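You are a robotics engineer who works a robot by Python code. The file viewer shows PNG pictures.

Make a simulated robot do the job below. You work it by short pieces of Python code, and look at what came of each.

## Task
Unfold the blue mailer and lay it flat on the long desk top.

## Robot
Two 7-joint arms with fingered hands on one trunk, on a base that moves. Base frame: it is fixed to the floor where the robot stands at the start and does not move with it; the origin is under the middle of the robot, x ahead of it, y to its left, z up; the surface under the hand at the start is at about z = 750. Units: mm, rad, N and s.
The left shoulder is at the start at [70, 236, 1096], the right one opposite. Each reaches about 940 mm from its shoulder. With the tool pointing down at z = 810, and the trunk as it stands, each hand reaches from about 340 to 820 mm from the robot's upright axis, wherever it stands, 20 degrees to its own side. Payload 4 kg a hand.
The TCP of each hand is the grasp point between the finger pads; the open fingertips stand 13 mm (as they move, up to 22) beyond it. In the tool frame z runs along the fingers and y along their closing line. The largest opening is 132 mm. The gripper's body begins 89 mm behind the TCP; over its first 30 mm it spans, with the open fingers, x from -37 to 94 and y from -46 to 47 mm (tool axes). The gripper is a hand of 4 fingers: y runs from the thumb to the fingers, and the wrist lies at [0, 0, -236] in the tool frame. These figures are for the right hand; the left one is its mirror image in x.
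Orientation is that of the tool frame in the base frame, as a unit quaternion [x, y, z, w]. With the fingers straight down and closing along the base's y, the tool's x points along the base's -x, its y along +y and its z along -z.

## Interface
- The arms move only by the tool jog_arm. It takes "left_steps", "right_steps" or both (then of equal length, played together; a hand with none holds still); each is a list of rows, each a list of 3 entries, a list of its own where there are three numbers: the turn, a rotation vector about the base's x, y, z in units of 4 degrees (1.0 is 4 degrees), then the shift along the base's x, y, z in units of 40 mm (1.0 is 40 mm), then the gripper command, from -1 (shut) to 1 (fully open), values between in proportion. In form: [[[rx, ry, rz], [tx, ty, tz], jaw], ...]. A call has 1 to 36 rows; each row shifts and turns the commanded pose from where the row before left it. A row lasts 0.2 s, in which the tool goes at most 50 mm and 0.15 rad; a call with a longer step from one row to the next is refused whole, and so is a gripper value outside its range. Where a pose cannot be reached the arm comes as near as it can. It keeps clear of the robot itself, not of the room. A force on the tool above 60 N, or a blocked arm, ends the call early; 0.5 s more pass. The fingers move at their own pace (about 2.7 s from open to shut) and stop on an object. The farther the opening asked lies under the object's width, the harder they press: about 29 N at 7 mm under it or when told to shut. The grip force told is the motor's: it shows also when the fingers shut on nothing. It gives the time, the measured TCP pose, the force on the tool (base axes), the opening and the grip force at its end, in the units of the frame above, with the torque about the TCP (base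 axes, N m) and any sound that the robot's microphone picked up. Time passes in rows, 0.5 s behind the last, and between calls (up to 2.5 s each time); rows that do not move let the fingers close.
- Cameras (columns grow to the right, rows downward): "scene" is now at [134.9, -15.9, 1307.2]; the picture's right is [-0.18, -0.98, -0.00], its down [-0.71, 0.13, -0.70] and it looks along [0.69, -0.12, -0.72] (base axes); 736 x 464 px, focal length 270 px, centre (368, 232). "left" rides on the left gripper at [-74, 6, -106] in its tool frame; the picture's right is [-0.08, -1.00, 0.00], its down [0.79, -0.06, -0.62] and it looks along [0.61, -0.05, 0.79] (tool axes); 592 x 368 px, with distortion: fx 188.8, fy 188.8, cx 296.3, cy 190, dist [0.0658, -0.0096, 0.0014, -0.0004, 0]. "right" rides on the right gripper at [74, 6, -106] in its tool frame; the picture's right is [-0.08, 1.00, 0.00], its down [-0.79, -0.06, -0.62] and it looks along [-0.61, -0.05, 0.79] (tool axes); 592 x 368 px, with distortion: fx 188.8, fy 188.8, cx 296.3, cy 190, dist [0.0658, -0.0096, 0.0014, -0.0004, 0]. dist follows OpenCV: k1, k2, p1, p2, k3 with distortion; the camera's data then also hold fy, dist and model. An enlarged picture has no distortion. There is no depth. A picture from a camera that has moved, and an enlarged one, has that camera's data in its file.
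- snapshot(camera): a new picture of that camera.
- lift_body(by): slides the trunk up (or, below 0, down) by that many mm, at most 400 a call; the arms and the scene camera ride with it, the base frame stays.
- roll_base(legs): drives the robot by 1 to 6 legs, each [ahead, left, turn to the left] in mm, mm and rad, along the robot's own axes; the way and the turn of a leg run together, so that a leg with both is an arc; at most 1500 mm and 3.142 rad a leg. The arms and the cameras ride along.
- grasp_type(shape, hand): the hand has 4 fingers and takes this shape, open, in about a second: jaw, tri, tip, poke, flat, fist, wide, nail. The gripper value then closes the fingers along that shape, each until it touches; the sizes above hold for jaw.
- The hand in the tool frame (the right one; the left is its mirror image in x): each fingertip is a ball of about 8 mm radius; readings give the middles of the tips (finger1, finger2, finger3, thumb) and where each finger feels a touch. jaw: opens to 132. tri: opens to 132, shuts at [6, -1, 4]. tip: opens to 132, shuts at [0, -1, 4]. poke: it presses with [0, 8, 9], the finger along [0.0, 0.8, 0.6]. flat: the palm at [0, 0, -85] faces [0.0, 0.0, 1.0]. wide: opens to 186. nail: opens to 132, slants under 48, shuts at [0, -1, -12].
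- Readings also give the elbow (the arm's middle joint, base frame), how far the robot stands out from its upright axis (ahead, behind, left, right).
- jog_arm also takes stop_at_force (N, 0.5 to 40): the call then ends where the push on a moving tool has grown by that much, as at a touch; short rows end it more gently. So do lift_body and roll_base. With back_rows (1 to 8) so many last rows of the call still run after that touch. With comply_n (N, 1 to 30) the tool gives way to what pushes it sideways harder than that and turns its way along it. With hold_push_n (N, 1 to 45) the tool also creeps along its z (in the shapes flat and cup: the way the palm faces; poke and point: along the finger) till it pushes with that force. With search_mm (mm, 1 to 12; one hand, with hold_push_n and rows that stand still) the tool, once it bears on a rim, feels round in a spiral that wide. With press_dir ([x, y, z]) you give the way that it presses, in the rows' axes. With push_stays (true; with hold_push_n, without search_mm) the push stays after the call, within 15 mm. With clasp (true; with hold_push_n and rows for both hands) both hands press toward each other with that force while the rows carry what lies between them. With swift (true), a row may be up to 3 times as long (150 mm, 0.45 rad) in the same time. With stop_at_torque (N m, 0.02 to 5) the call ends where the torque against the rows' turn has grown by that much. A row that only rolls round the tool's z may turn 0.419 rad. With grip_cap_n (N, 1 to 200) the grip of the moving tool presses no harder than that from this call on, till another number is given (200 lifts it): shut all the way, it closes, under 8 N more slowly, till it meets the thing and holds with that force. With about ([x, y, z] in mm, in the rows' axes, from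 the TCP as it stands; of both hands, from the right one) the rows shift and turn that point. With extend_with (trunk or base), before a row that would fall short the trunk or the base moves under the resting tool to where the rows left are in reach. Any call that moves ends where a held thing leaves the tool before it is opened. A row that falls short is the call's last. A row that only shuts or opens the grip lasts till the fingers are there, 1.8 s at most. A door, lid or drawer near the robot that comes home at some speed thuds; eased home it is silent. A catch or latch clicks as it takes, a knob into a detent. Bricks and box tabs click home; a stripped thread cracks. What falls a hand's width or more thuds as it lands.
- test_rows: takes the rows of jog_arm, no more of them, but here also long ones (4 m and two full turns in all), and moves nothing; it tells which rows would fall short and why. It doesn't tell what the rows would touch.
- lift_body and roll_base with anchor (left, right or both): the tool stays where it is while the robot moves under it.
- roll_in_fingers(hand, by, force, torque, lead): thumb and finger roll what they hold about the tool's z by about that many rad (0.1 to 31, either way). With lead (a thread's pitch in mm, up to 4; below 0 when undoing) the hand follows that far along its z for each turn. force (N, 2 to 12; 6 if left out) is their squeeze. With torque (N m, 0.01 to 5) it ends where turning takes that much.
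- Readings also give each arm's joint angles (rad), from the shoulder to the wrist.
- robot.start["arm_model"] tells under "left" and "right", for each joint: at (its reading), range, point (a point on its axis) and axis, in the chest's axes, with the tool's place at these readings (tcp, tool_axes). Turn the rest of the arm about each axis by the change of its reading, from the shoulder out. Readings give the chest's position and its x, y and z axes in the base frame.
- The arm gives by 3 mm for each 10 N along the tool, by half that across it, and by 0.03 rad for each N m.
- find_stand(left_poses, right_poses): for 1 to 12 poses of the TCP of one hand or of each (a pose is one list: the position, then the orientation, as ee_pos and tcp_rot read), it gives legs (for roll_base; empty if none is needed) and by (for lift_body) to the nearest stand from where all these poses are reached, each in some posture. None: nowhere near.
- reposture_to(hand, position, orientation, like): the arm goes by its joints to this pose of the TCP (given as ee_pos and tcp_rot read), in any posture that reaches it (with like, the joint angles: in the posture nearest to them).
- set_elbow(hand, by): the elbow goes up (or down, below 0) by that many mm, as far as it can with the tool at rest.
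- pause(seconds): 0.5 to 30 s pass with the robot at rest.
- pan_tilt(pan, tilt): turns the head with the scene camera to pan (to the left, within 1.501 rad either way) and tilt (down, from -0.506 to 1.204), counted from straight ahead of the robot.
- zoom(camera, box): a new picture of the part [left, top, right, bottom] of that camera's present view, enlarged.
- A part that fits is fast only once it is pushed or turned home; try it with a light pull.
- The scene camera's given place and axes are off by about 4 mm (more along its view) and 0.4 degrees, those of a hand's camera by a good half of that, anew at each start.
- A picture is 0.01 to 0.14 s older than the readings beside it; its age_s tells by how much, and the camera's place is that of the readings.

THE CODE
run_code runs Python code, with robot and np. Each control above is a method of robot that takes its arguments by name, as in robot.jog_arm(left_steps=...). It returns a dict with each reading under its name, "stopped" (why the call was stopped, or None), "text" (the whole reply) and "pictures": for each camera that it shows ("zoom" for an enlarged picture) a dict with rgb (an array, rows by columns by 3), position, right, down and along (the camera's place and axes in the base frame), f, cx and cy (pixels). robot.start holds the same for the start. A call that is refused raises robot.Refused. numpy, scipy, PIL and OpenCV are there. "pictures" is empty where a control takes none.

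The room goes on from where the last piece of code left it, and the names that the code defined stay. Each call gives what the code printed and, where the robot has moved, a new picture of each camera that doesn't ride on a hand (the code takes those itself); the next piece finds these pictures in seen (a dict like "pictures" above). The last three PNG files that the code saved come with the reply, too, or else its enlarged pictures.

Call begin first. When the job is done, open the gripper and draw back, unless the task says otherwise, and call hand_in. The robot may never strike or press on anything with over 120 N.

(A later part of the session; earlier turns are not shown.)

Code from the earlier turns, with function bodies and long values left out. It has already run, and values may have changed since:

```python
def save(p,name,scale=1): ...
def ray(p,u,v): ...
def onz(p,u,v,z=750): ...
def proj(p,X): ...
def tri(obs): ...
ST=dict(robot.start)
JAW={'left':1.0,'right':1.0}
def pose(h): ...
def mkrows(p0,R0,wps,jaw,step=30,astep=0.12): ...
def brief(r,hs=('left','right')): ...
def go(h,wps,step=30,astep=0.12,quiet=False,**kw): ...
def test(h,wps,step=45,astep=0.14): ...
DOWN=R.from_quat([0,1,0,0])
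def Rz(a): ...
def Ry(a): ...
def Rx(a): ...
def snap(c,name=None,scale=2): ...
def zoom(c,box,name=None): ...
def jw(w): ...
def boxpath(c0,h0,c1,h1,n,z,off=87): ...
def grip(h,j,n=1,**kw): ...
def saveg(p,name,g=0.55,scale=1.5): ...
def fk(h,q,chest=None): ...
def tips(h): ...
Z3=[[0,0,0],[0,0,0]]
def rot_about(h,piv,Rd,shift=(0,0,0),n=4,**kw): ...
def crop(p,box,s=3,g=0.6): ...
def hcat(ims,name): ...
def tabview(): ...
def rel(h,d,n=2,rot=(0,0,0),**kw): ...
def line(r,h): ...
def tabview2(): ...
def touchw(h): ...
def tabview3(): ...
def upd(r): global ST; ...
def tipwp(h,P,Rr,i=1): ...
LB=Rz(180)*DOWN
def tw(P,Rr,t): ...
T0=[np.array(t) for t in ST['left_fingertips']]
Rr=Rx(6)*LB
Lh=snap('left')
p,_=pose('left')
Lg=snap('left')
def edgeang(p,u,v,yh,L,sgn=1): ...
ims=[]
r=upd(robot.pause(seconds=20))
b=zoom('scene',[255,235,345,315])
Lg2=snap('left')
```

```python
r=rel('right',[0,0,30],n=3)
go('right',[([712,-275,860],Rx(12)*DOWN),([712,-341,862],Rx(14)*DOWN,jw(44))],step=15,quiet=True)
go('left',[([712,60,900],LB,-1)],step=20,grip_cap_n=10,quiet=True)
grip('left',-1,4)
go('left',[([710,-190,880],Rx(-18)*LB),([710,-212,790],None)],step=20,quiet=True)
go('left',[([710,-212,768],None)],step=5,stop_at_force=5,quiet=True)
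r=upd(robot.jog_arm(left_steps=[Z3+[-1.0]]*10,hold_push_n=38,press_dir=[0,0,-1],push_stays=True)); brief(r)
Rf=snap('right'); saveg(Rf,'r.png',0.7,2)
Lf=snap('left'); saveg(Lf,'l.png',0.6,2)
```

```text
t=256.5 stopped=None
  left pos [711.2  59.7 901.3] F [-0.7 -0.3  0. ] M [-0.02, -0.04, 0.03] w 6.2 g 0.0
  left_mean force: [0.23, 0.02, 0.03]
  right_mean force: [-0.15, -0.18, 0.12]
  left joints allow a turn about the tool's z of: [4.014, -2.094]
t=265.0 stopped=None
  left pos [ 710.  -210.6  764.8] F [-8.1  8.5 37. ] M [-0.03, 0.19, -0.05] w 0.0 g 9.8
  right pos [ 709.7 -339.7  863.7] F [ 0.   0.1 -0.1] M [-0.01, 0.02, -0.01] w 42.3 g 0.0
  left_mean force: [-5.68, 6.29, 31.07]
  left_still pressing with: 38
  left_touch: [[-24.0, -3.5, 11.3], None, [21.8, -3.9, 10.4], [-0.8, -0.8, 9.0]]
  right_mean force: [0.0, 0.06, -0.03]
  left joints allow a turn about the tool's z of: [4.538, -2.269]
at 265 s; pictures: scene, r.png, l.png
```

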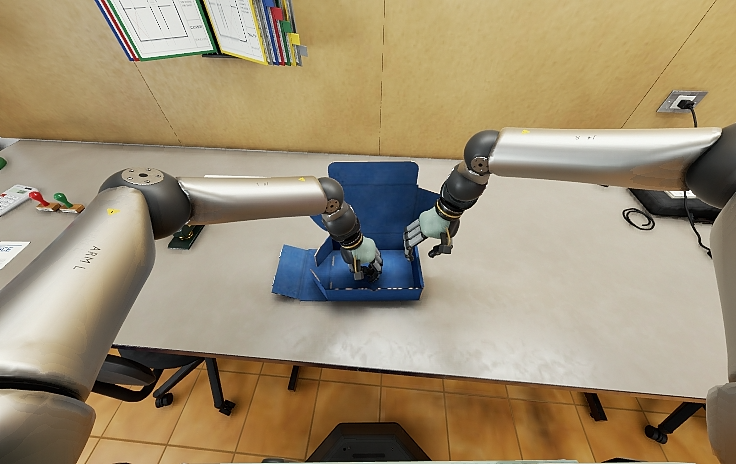

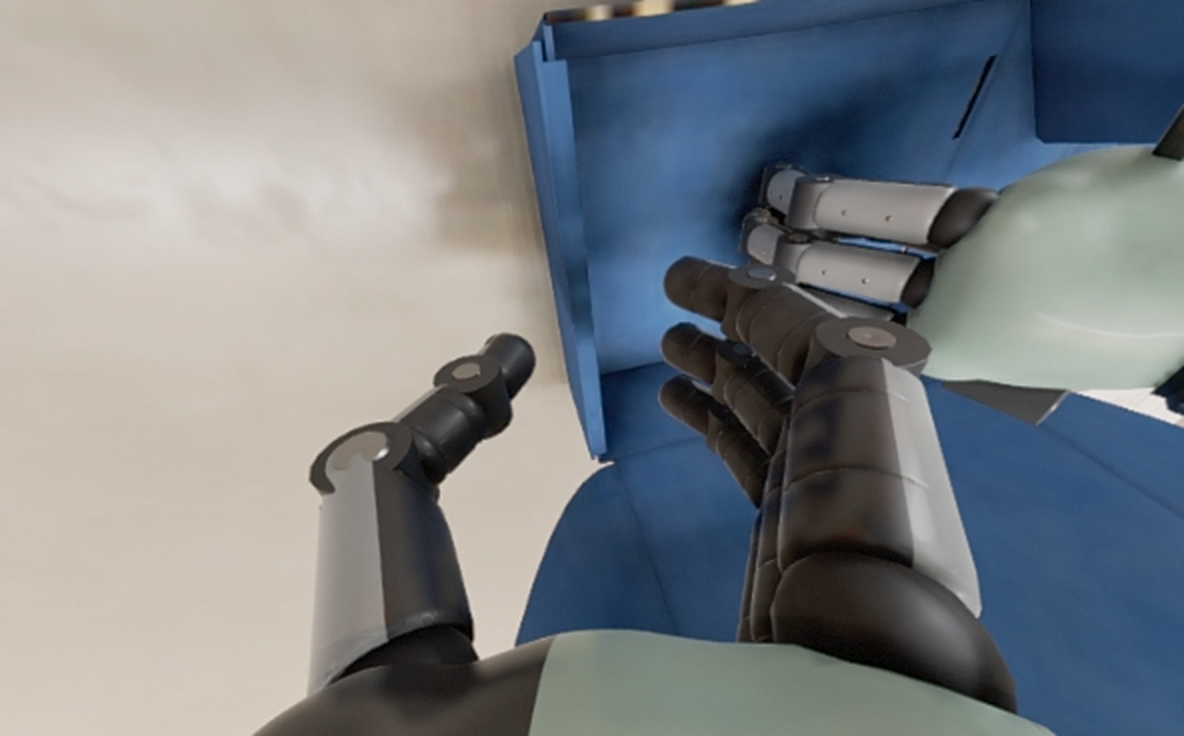

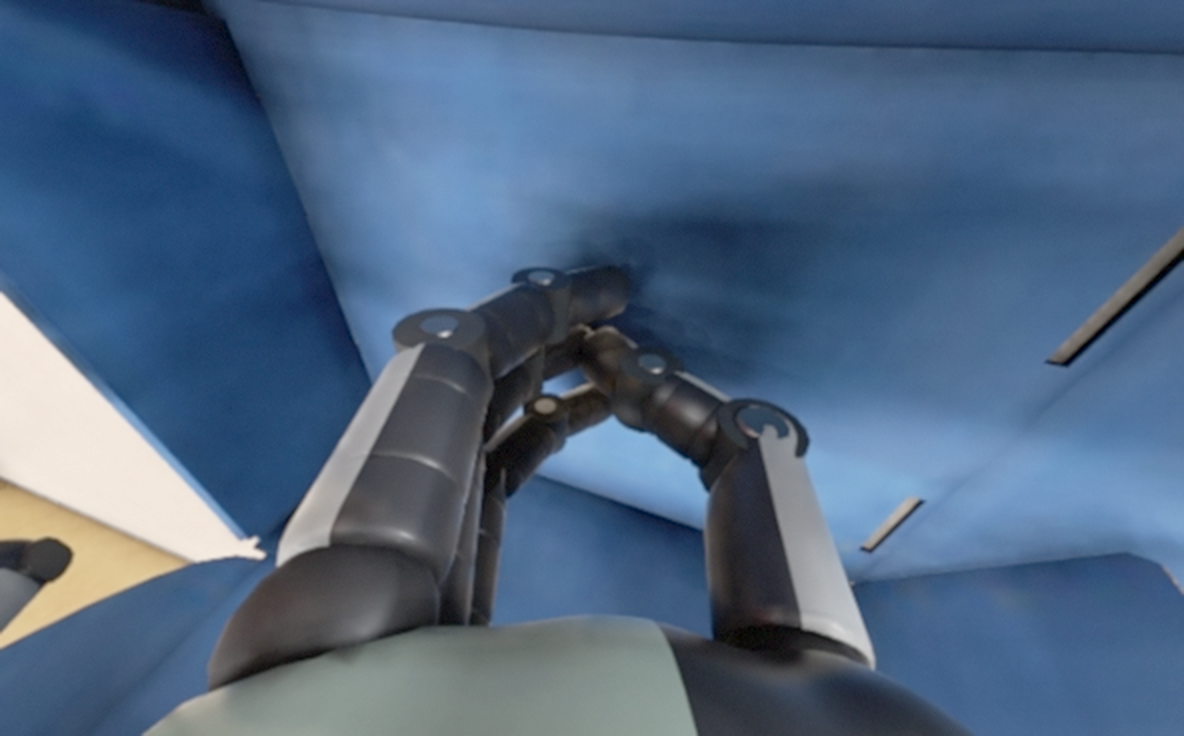

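```python
pa=onz(Rf,566/2,60/2,825);pb=onz(Rf,606/2,455/2,825);print(pa,pb,onz(Rf,541/2,42/2,823))
yw=(pa[1]+pb[1])/2-5; print(yw)
go('right',[([712,yw,823],Rx(14)*DOWN)],step=6,stop_at_force=5,quiet=True); print(tips('right'))
grip('right',-1,4,grip_cap_n=29); print(touchw('right'))
def tabviewL():
    p=zoom('left',[105,25,175,130]); return crop(p,(150,0,450,p['rgb'].shape[0]),1.3,0.5)
ims=[tabviewL()]
for k in range(5):
    r=rot_about('right',[712,yw-4.5,817],Rx(4),shift=(0,0.3,1.6),n=2,stop_at_force=12,quiet=True); line(r,'right'); print('   ',touchw('right'),r['left_contact_force'],tips('right')[1])
    ims.append(tabviewL())
    if r['stopped'] or abs(r['right_moment'][0])>1.5 or r['right_contact_force'][2]<-21: break
hcat([i.resize((i.width*4//5,i.height*4//5)) for i in ims],'r.png')
b=zoom('scene',[385,255,440,310]); saveg(b,'z.png',0.6,1.2)
```

```text
[ 634.1 -333.8  825. ] [ 808.  -332.7  825. ] [ 629.9 -340.1  823. ]
-338.28669405590904
[[ 692.1 -307.9  825. ]
 [ 715.4 -307.6  824.3]
 [ 738.5 -308.   825.2]
 [ 715.3 -368.4  812. ]]
t=270.1 stopped=None
  right pos [ 714.3 -338.7  822.6] F [-0.5  0.5  0.6] M [-0.02, 0.0, 0.01] w 5.2 g 28.4
  left_mean force: [-8.23, 7.77, 38.31]
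  left_still pressing with: 38
  left_touch: [[-24.0, -2.5, 10.8], None, [21.7, -4.7, 10.4], [-1.2, 0.0, 10.1]]
  right_mean force: [-0.1, 0.52, 0.09]
  right_touch: [[22.7, 3.7, 4.6], [-0.3, 3.9, 4.5], [-23.6, 5.1, 3.6], [0.2, -6.1, 4.0]]
  right joints allow a turn about the tool's z of: [2.094, -4.189]
[[691.6, -334.0, 819.1], [714.6, -333.8, 819.2], [737.9, -332.9, 820.2], [714.1, -343.7, 817.3]]
right [ 714.2 -339.2  822.7] F [ 2.1  1.3 -4.7] M [-0.17, -0.02, 0.02] w 5.3 st  []
    [[691.3, -334.0, 820.2], [714.3, -333.5, 819.9], [736.4, -333.2, 820.0], [714.5, -343.4, 817.1]] [-9.9, 8.7, 38.9] [ 713.9 -328.2  819.5]
right [ 715.6 -340.4  821. ] F [ 2.5  0.2 -9.8] M [-0.21, 0.01, -0.01] w 5.3 st  []
    [[692.7, -333.8, 818.8], [715.5, -334.2, 819.6], [738.7, -335.0, 818.6], [715.2, -344.0, 814.1]] [-8.5, 7.8, 39.0] [ 715.3 -329.2  818.6]
right [ 715.6 -340.8  821.1] F [  2.1   0.2 -10.6] M [-0.29, 0.01, -0.03] w 5.3 st  []
    [[693.5, -333.8, 820.3], [716.1, -333.5, 819.7], [738.9, -333.7, 819.6], [715.8, -343.9, 814.0]] [-7.3, 6.9, 38.2] [ 715.3 -329.5  819.4]
right [ 715.9 -341.3  823. ] F [  2.1  -0.8 -16.3] M [-0.35, 0.0, 0.01] w 4.8 st  []
    [[693.4, -334.6, 824.0], [715.7, -333.6, 822.7], [738.2, -334.9, 821.8], [715.7, -343.3, 815.3]] [-5.7, 6.8, 38.5] [ 715.6 -329.9  822. ]
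right [ 715.8 -341.8  823.1] F [  4.5  -0.9 -18.2] M [-0.38, 0.01, -0.04] w 4.3 st  []
    [[693.1, -334.9, 824.1], [716.2, -334.4, 822.8], [738.6, -334.5, 823.9], [715.9, -344.6, 814.6]] [-6.7, 6.8, 39.9] [ 715.6 -328.9  823.5]
at 274 s; pictures: scene, r.png, z.png
```

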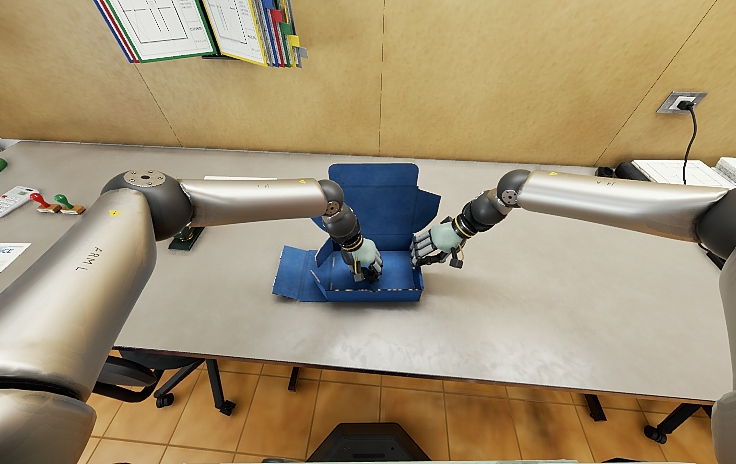

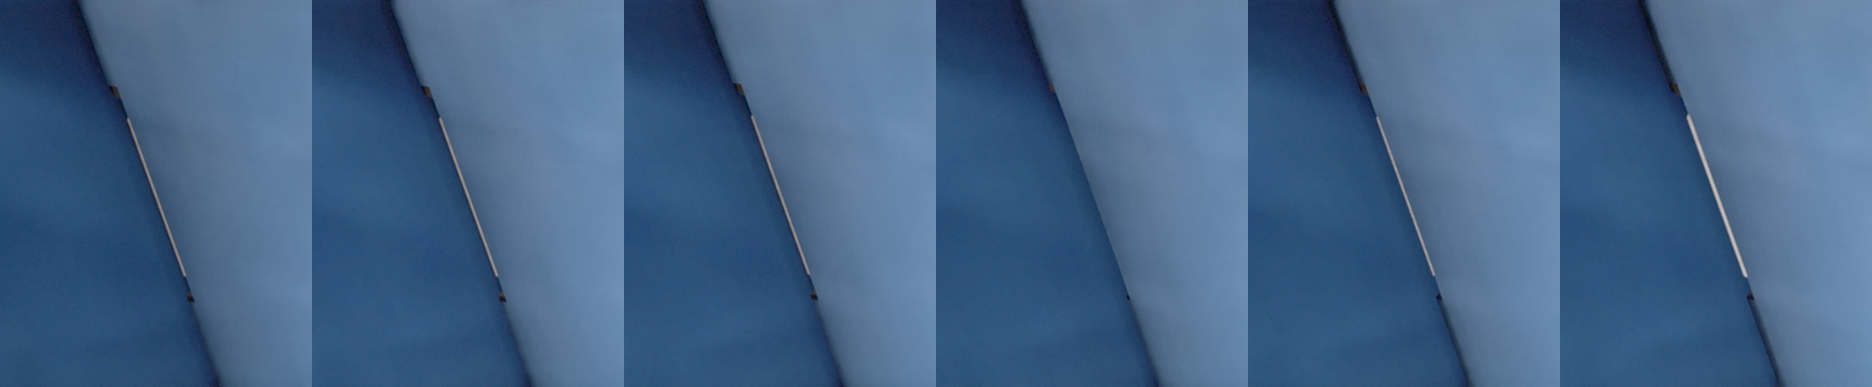

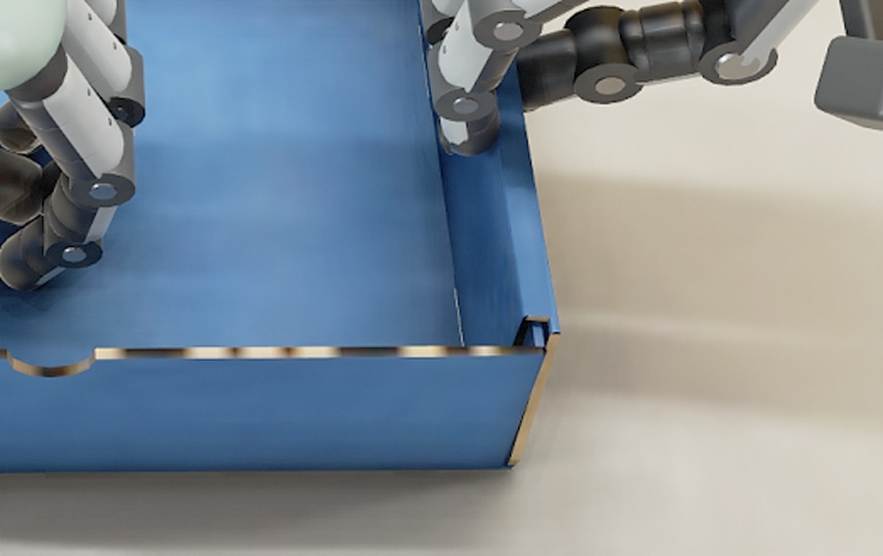

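```python
r=rel('right',[0,0,-4],n=2); line(r,'right')
grip('right',jw(30),3)
go('right',[([712,yw,822],Rx(12)*DOWN)],step=4,astep=0.08,quiet=True); print(tips('right'))
grip('right',-1,4,grip_cap_n=29); print(touchw('right'))
ims=[tabviewL()]
for k in range(5):
    r=rot_about('right',[712,yw-4.5,817],Rx(4),shift=(-0.3,0.3,1.6),n=2,stop_at_force=12,quiet=True); line(r,'right'); print('   ',touchw('right'),r['left_contact_force'],tips('right')[1])
    ims.append(tabviewL())
    if r['stopped'] or abs(r['right_moment'][0])>1.5 or r['right_contact_force'][2]<-21: break
hcat([i.resize((i.width*4//5,i.height*4//5)) for i in ims],'r.png')
b=zoom('scene',[385,255,440,310]); saveg(b,'z.png',0.6,1.2)
```

```text
right [ 715.9 -341.8  822.8] F [  2.9  -3.2 -11.9] M [-0.38, 0.02, -0.03] w 4.6 st  []
t=277.1 stopped=None
  right pos [ 715.6 -341.5  821.5] F [0.9 0.4 0.5] M [0.03, 0.01, -0.01] w 31.4 g 0.0
  left_mean force: [-4.34, 5.39, 37.69]
  left_still pressing with: 38
  left_touch: [[-24.3, -3.8, 11.0], None, [22.1, -4.1, 11.1], None]
  right_mean force: [-0.86, -0.86, -0.88]
  right joints allow a turn about the tool's z of: [2.269, -4.189]
[[ 689.1 -314.3  828.3]
 [ 712.2 -314.7  828.1]
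 [ 735.9 -314.1  828.7]
 [ 712.3 -360.4  818.8]]
t=281.4 stopped=None
  right pos [ 711.1 -337.1  826.1] F [ 1.2 -3.3  0.4] M [-0.06, -0.05, 0.03] w 7.3 g 29.0
  left_mean force: [-4.23, 5.14, 37.65]
  left_still pressing with: 38
  left_touch: [[-24.2, -4.1, 11.2], [-0.9, 6.1, 10.3], [21.6, -4.5, 10.7], None]
  right_mean force: [0.16, -0.57, 0.24]
  right_touch: [[23.5, 1.7, 3.3], [-0.3, 2.4, 3.7], [-23.4, 1.8, 4.3], [0.4, -8.0, 4.7]]
  right joints allow a turn about the tool's z of: [2.094, -4.189]
[[687.6, -334.7, 823.3], [711.4, -333.9, 823.1], [734.5, -334.3, 822.3], [710.7, -343.8, 819.7]]
right [ 711.5 -337.7  828.5] F [ 1.1 -1.3 -3.5] M [-0.08, -0.05, 0.05] w 7.0 st  []
    [[687.5, -334.7, 826.5], [711.8, -335.4, 826.6], [734.9, -334.4, 824.8], [711.7, -344.9, 822.1]] [-5.4, 4.0, 37.5] [ 711.  -329.1  825.9]
right [ 711.8 -339.2  829.1] F [ 1.8 -1.6 -6.5] M [-0.04, -0.01, 0.03] w 6.9 st  []
    [[689.5, -336.3, 827.1], [711.7, -336.9, 827.1], [734.9, -335.7, 825.8], [711.4, -344.8, 821.5]] [-4.6, 5.5, 38.3] [ 711.3 -330.4  827.1]
right [ 711.6 -339.3  830.2] F [  4.9  -2.5 -10.3] M [-0.09, 0.02, 0.05] w 6.5 st  []
    [[688.2, -336.3, 827.3], [712.1, -336.7, 826.7], [735.2, -336.7, 826.0], [711.3, -345.1, 822.3]] [-4.2, 6.3, 39.0] [ 711.1 -330.4  828.8]
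right [ 711.5 -339.9  832.1] F [ 3.1 -2.6 -9.2] M [-0.05, -0.03, 0.02] w 6.1 st  []
    [[688.8, -337.5, 827.9], [712.1, -337.7, 828.4], [734.5, -337.8, 827.8], [711.0, -344.6, 822.8]] [-6.0, 6.7, 38.4] [ 711.8 -332.1  831.1]
right [ 712.2 -334.7  842.8] F [-0.7  1.9  3.3] M [0.0, 0.05, -0.02] w 0.0 st stopped in row 2 (right hand): the held  []
    [[686.1, -336.9, 830.7], None, [729.9, -337.8, 830.3], None] [-4.5, 3.6, 36.6] [ 712.4 -326.9  842. ]
at 286 s; pictures: scene, r.png, z.png
```

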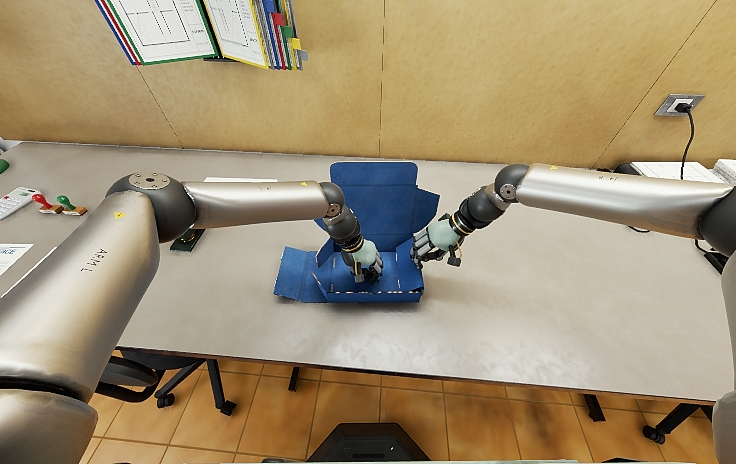

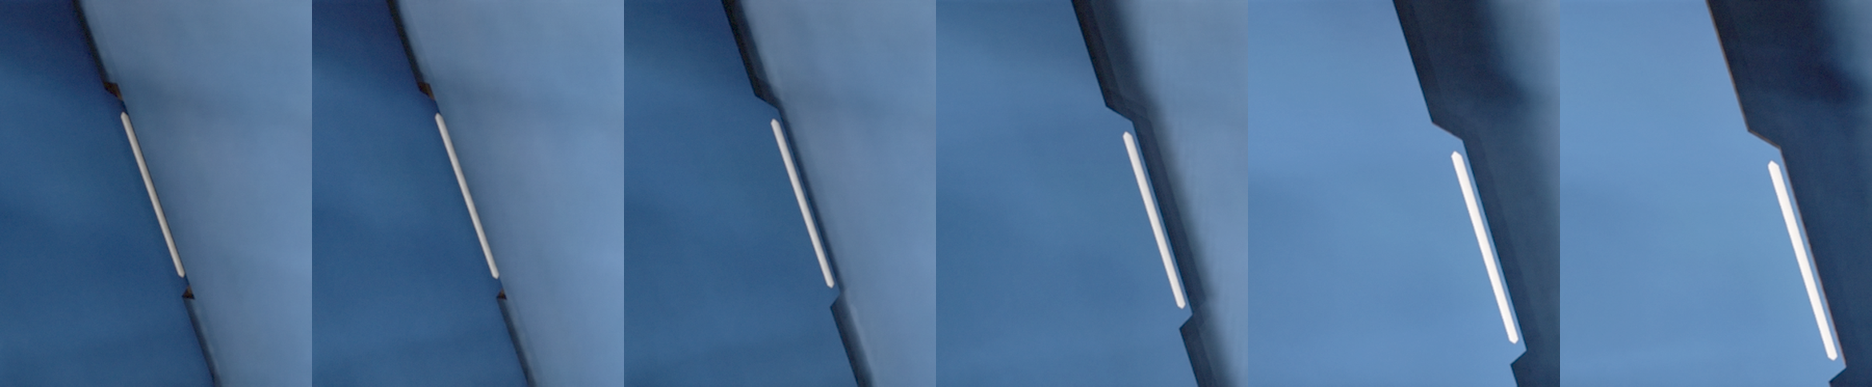

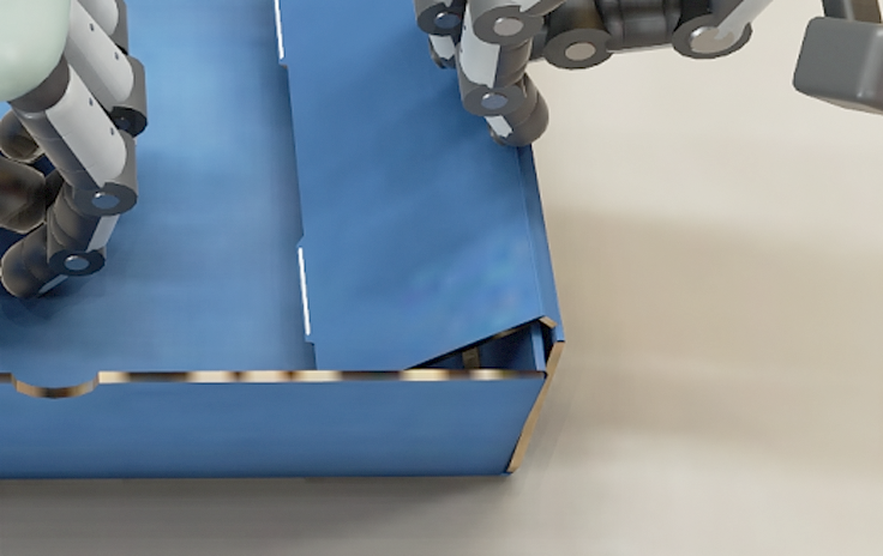

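```python
r=rel('right',[0,0,18],n=3)
grip('right',jw(55),3); TR=[np.array(t) for t in ST['right_fingertips']]
Rr=Rx(45)*DOWN
go('right',[tw([712,-322,848],Rr,TR[1])],step=8,astep=0.1,quiet=True)
Rf=snap('right'); saveg(Rf,'r.png',0.7,2)
go('right',[tw([712,-327,833],Rr,TR[1])],step=3,stop_at_force=4,quiet=True); print(tips('right')[1],touchw('right'))
ims=[]
for k in range(7):
    r=rel('right',[0,-3.5,-0.3],n=2); line(r,'right'); print('   ',touchw('right'),tips('right')[1])
    if k%2==0:
        b=zoom('scene',[375,240,450,315]); ims.append(crop(b,(150,0,600,464),1.0,0.6))
    if np.linalg.norm(r['right_contact_force'])>14: break
hcat(ims,'z.png')
```

```text
t=289.5 stopped=None
  right pos [ 711.6 -337.9  858.2] F [ 0.3 -0.1 -0.2] M [0.05, -0.01, 0.0] w 54.7 g 0.0
  left_mean force: [-4.62, 5.68, 37.38]
  left_still pressing with: 38
  left_touch: [[-24.0, -3.9, 11.5], [-0.9, 5.6, 10.1], [22.3, -4.0, 11.2], None]
  right_mean force: [0.1, 0.02, -0.12]
  right joints allow a turn about the tool's z of: [2.269, -4.189]
[ 711.7 -328.1  832.6] []
right [ 712.4 -359.2  812.2] F [ 0.2 -0.1  0.1] M [-0.03, -0.01, -0.03] w 54.8 st  []
    [] [ 711.9 -330.2  834.5]
right [ 712.3 -363.5  810.6] F [0.  3.  0.7] M [-0.03, -0.01, -0.02] w 56.3 st  []
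    [[689.4, -338.5, 827.3], [712.4, -338.6, 828.7], [735.0, -338.6, 827.0], None] [ 712.7 -333.9  833.5]
right [ 712.6 -365.3  812.4] F [0.6 4.6 3.6] M [0.01, 0.01, 0.01] w 56.3 st  []
    [[690.2, -339.4, 829.2], [712.9, -339.8, 828.4], [735.8, -338.0, 829.1], None] [ 712.8 -335.2  834.7]
right [ 711.9 -368.9  813.2] F [0.2 1.9 5. ] M [0.13, -0.02, -0.03] w 55.1 st  []
    [[689.0, -341.1, 829.7], [711.7, -341.1, 828.5], [735.1, -340.1, 829.3], None] [ 711.4 -341.1  834.7]
right [ 712.7 -374.1  813.7] F [0.5 1.2 5.7] M [0.15, -0.01, -0.02] w 54.5 st  []
    [[689.3, -341.1, 828.6], [712.6, -341.0, 829.2], [737.2, -340.5, 829.5], None] [ 712.2 -346.3  835.2]
right [ 712.9 -376.4  814.2] F [-0.3  3.6  4.9] M [0.11, 0.05, 0.05] w 55.3 st  []
    [[685.0, -339.0, 830.0], [711.7, -340.5, 828.9], [736.0, -341.8, 830.6], None] [ 713.1 -346.7  835.5]
right [ 713.1 -379.8  813.7] F [0.8 5.7 5. ] M [0.16, 0.02, 0.02] w 56.0 st  []
    [[691.1, -343.9, 830.4], [711.3, -343.9, 830.1], [734.9, -344.0, 830.0], None] [ 712.4 -349.5  836. ]
at 299 s; pictures: scene, r.png, z.png
```

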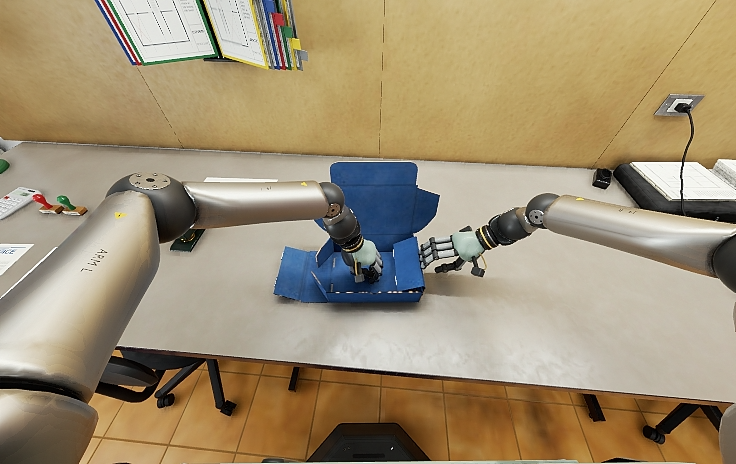

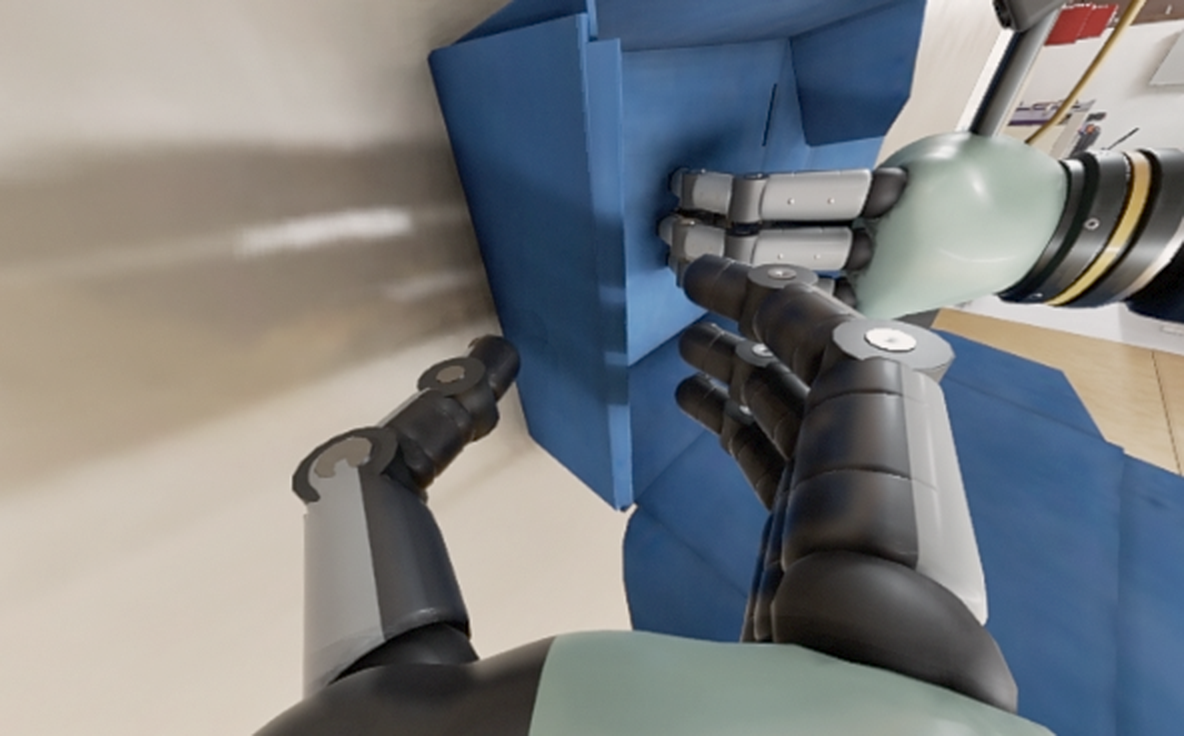

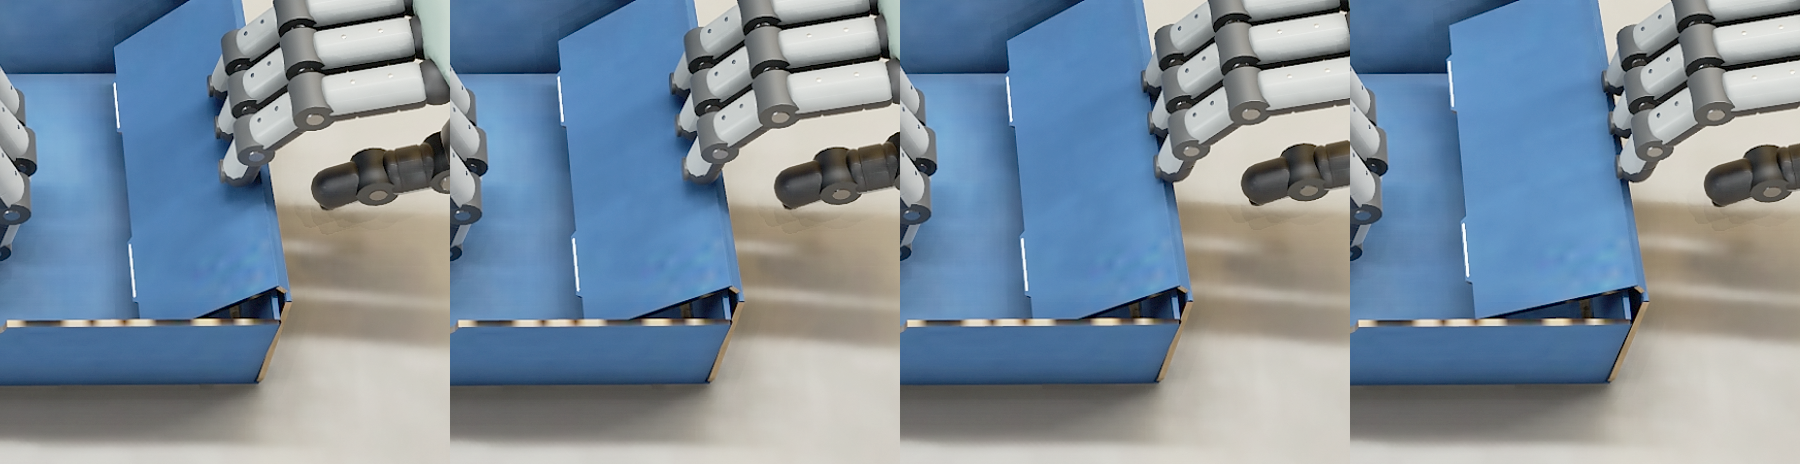

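```python
ims=[]
for k,d in enumerate([(0,-4,-0.3),(0,-4,-0.5),(0,-5,-1),(0,-5,-1.5),(0,-6,-2),(0,-6,-3)]):
    r=rel('right',d,n=2); line(r,'right'); print('   ',touchw('right'),tips('right')[1])
    if k%2==1:
        b=zoom('scene',[385,240,460,315]); ims.append(crop(b,(100,0,600,464),1.0,0.6))
    if np.linalg.norm(r['right_contact_force'])>14: break
hcat(ims,'z.png')
```

```text
right [ 713.  -384.8  814.8] F [-0.6  1.1  6.9] M [0.2, -0.03, -0.03] w 54.7 st  []
    [[692.0, -350.1, 829.5], [711.0, -349.6, 829.8], [735.8, -350.4, 830.0], None] [ 713.7 -356.1  836. ]
right [ 713.8 -389.5  814. ] F [0.3 0.7 7.2] M [0.25, 0.02, 0.0] w 54.2 st  []
    [[691.9, -354.6, 829.6], [712.7, -354.6, 828.9], [736.1, -355.5, 829.4], None] [ 714.5 -360.8  835.2]
right [ 712.6 -395.6  812.6] F [-0.5 -1.3  7.2] M [0.27, 0.04, 0.02] w 53.8 st  []
    [[690.0, -360.9, 827.6], [711.7, -360.5, 827.9], [734.3, -360.9, 827.9], None] [ 713.2 -366.9  833.8]
right [ 711.6 -400.5  810.5] F [-1.1 -1.   6.1] M [0.27, 0.04, 0.07] w 54.8 st  []
    [[688.3, -366.1, 826.9], [712.7, -366.4, 825.7], [735.7, -366.3, 825.4], None] [ 712.4 -371.8  831.7]
right [ 712.7 -406.9  809.3] F [-1.1 -1.4  5.4] M [0.24, 0.06, 0.07] w 54.8 st  []
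    [[689.9, -372.3, 824.9], [712.8, -372.0, 825.4], [735.5, -372.5, 824.6], None] [ 713.4 -378.2  830.5]
right [ 712.5 -412.8  806.7] F [-0.6 -1.6  6.9] M [0.28, -0.04, -0.01] w 54.7 st  []
    [[689.6, -377.5, 823.0], [712.0, -377.0, 822.8], [733.9, -378.0, 822.9], None] [ 713.3 -384.1  827.9]
at 304 s; pictures: scene, z.png
```

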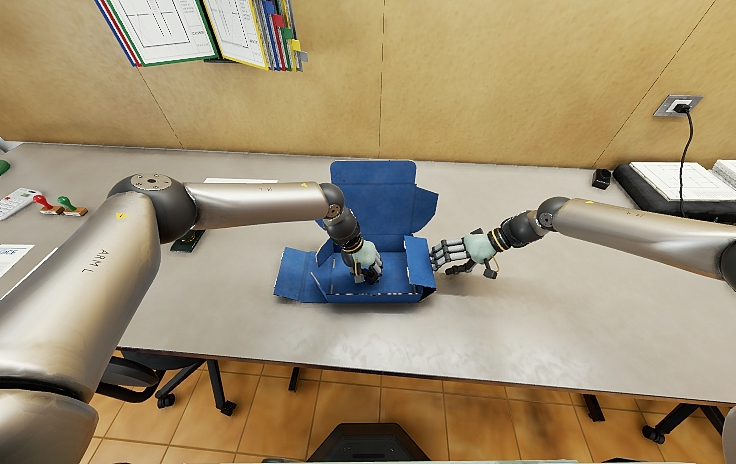

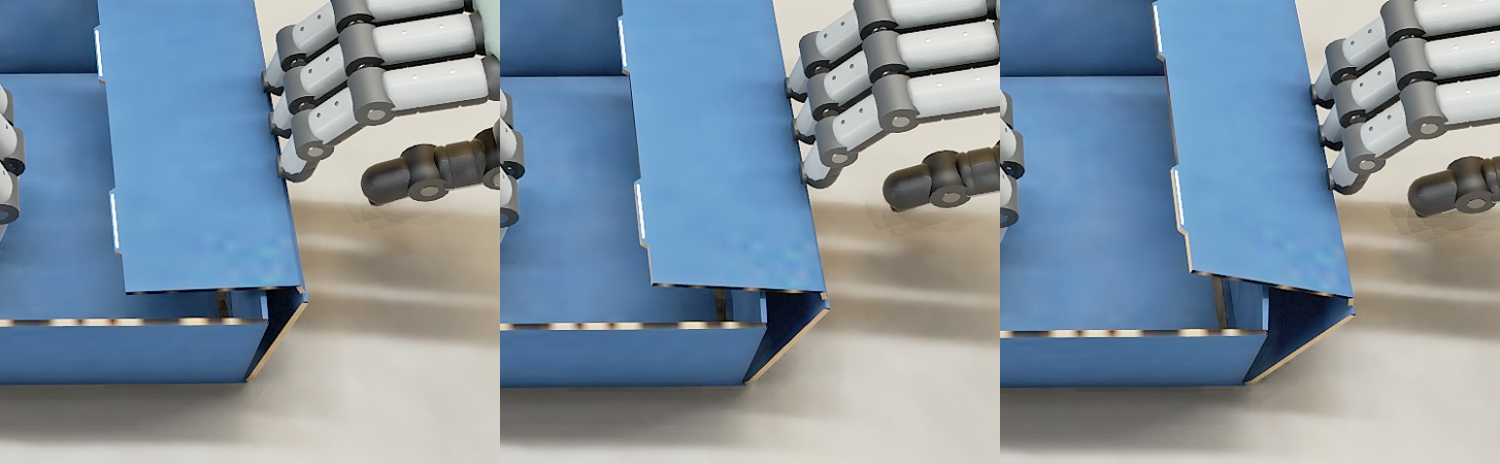

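```python
r=rel('right',[0,0,22],n=3)
Rr=Rx(4)*DOWN
JAW['right']=jw(95)
go('right',[([712,-430,858],Rr)],step=8,astep=0.1,quiet=True); TR=[np.array(t) for t in ST['right_fingertips']]; print(TR)
Rf=snap('right'); saveg(Rf,'r.png',0.7,2)
BR=np.array([712,-343,751.5]); v=np.array([0,-33.5,71.5])
ims=[]
for da in (0,10,20,30,40):
    e=np.radians(10+da)
    P=BR+Rx(da).apply(v)+np.array([0,-(8*np.sin(e)-4*np.cos(e)),8*np.cos(e)+4*np.sin(e)])
    r=go('right',[tw(P,Rr,TR[1])],step=4,stop_at_force=8,quiet=True); line(r,'right'); print('   ',P,touchw('right'),tips('right')[1])
    if da>0:
        b=zoom('scene',[390,235,470,315]); ims.append(crop(b,(150,0,600,464),1.0,0.6))
    if r['stopped']: break
hcat(ims,'z.png')
Rg=snap('right'); saveg(Rg,'r2.png',0.6,2)
```

```text
[array([22.3, 55.2,  5.1]), array([-0.2, 54.4,  4.4]), array([-23. ,  54.6,   5.3]), array([  0.3, -56.8,   4. ])]
right [ 711.7 -429.5  836.4] F [ 0.3 -1.6  0. ] M [0.05, 0.01, 0.01] w 94.3 st stopped in row 7 (right hand): the force []
    [ 712.  -373.9  831.6] [[688.8, -370.4, 826.3], None, None, None] [ 711.9 -374.9  835.8]
Traceback (most recent call last):
  File "code61", line 15, in <module>
    hcat(ims,'z.png')
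    ~~~~^^^^^^^^^^^^^
  File "code24", line 10, in hcat
    W=sum(i.width for i in ims);H=max(i.height for i in ims);o=Image.new('RGB',(W,H));x=0
                                  ~~~^^^^^^^^^^^^^^^^^^^^^^^
ValueError: max() iterable argument is empty
at 309 s; pictures: scene, r.png
```

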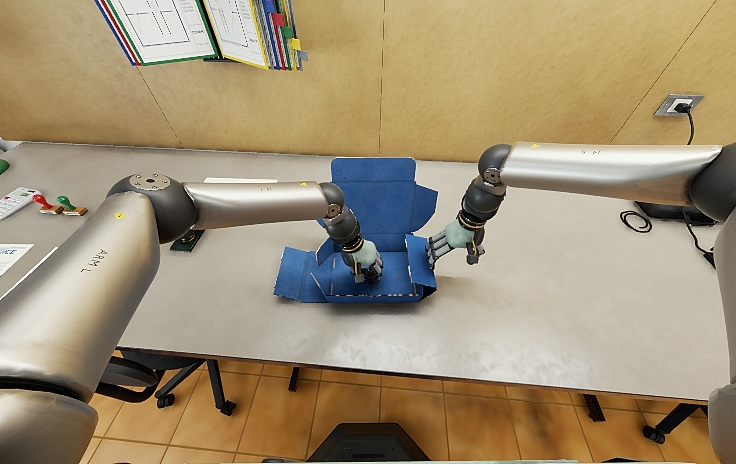

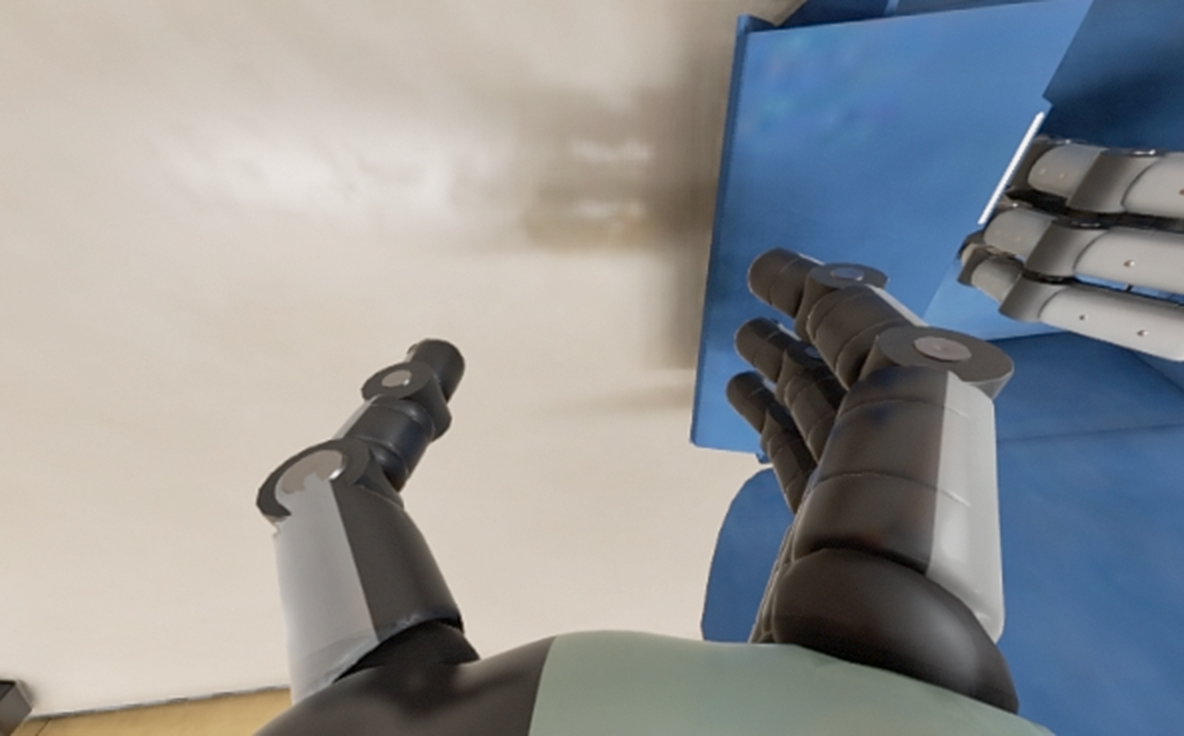

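```python
ims=[]
for da in (8,16,24,32,40):
    e=np.radians(10+da)
    P=BR+Rx(da).apply(v*1.01)+np.array([0,-(9*np.sin(e)-2*np.cos(e)),9*np.cos(e)+2*np.sin(e)])
    r=go('right',[tw(P,Rr,TR[1])],step=4,stop_at_force=10,quiet=True); line(r,'right'); print('   ',P,touchw('right'),tips('right')[1])
    b=zoom('scene',[390,235,470,315]); ims.append(crop(b,(150,0,600,464),0.85,0.6))
    if r['stopped']: break
hcat(ims,'z.png')
Rg=snap('right'); saveg(Rg,'r2.png',0.6,2)
```

```text
right [ 710.5 -441.5  829.8] F [ 0.5 -0.2  4.8] M [0.24, -0.03, 0.03] w 94.7 st  []
    [ 712.  -387.4  827.5] [[688.8, -381.8, 819.7], None, [734.5, -380.6, 819.8], None] [ 710.7 -386.9  829.2]
right [ 711.9 -452.4  820.3] F [-1.7 -2.7  5.4] M [0.23, -0.01, 0.1] w 94.0 st  []
    [ 712.  -397.6  820.6] [[690.8, -393.8, 809.8], [716.7, -392.9, 809.6], [736.2, -393.5, 809.6], None] [ 711.8 -397.8  819.7]
right [ 711.5 -460.8  812. ] F [-0.5 -2.2  3.7] M [0.18, 0.03, 0.02] w 95.5 st  []
    [ 712.  -406.7  812.3] [[686.4, -400.6, 802.2], [710.5, -401.8, 802.2], None, None] [ 711.5 -405.5  808.7]
right [ 711.9 -468.   803. ] F [-0.1 -0.7 -0.1] M [0.02, 0.04, 0.0] w 95.4 st  []
    [ 712.  -414.5  802.8] [] [ 712.  -412.   801.7]
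right [ 711.6 -476.3  792.4] F [ 0.6 -0.6  0.8] M [0.03, -0.02, -0.02] w 94.6 st  []
    [ 712.  -420.9  792.4] [None, None, [735.2, -413.7, 786.6], None] [ 711.7 -420.3  791.1]
at 315 s; pictures: scene, z.png, r2.png
```

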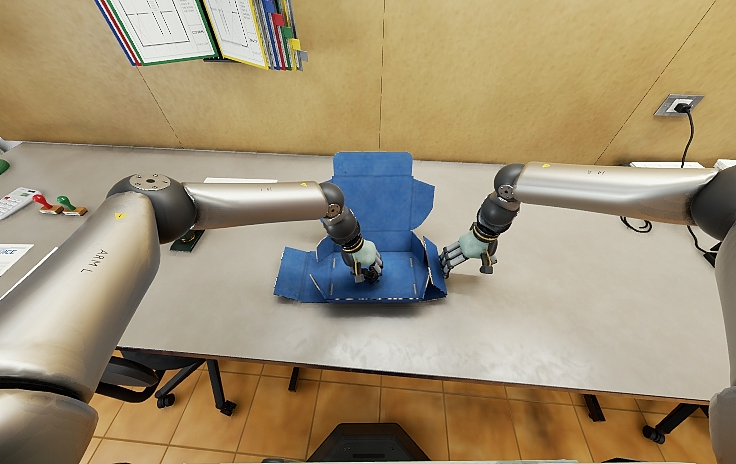

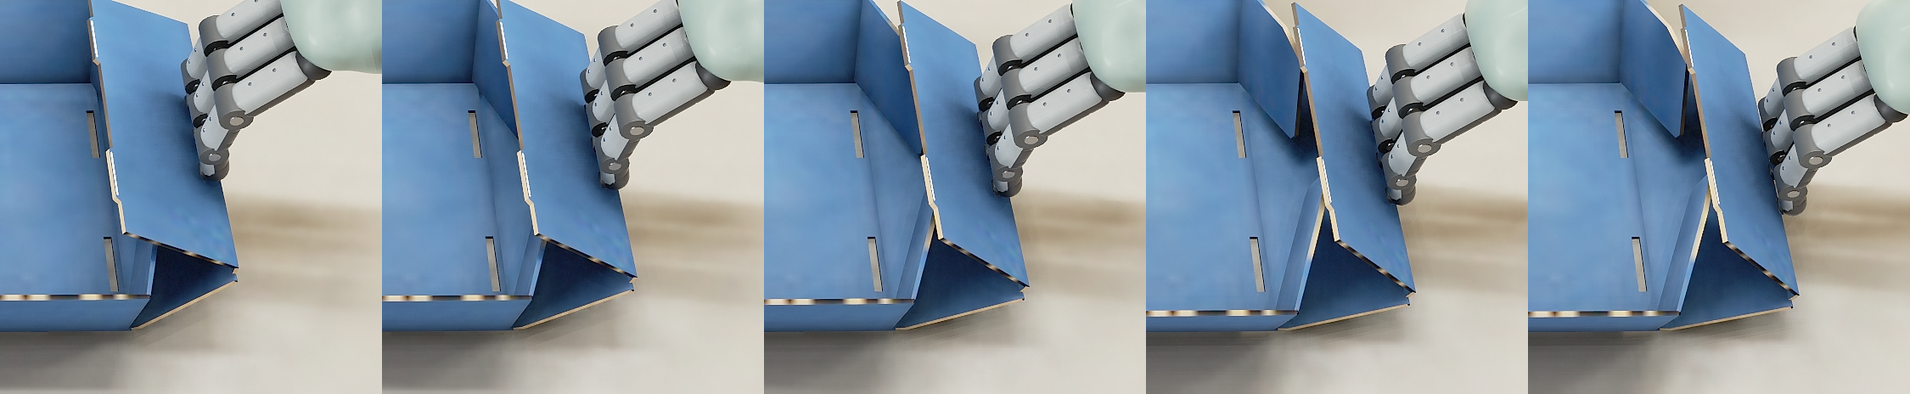

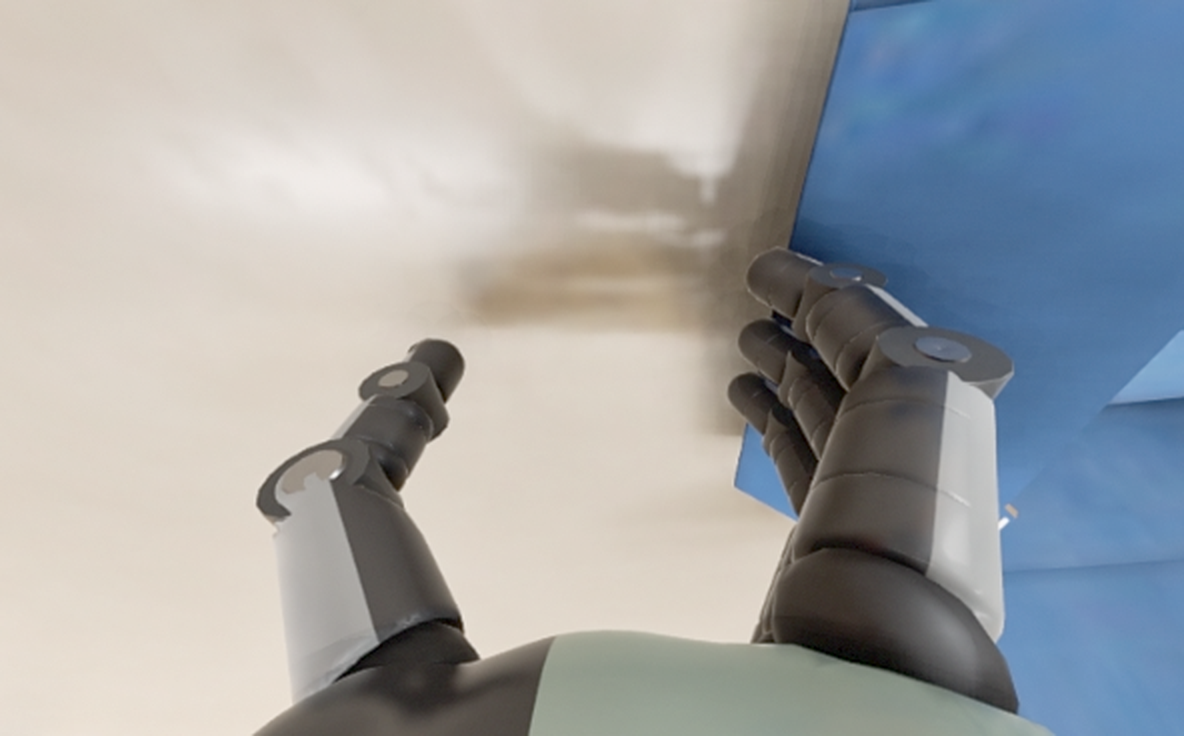

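```python
Rr=Rx(-6)*DOWN
go('right',[tw([712,-430,802],Rx(4)*DOWN,TR[1]),tw([712,-425,865],Rr,TR[1]),tw([714,-340,865],Rr,TR[1])],step=12,quiet=True)
Rh=snap('right'); saveg(Rh,'r.png',0.6,2)
b=zoom('scene',[380,225,470,315]); saveg(b,'z.png',0.7,1.3)
```

```text
at 319 s; pictures: scene, r.png, z.png
```

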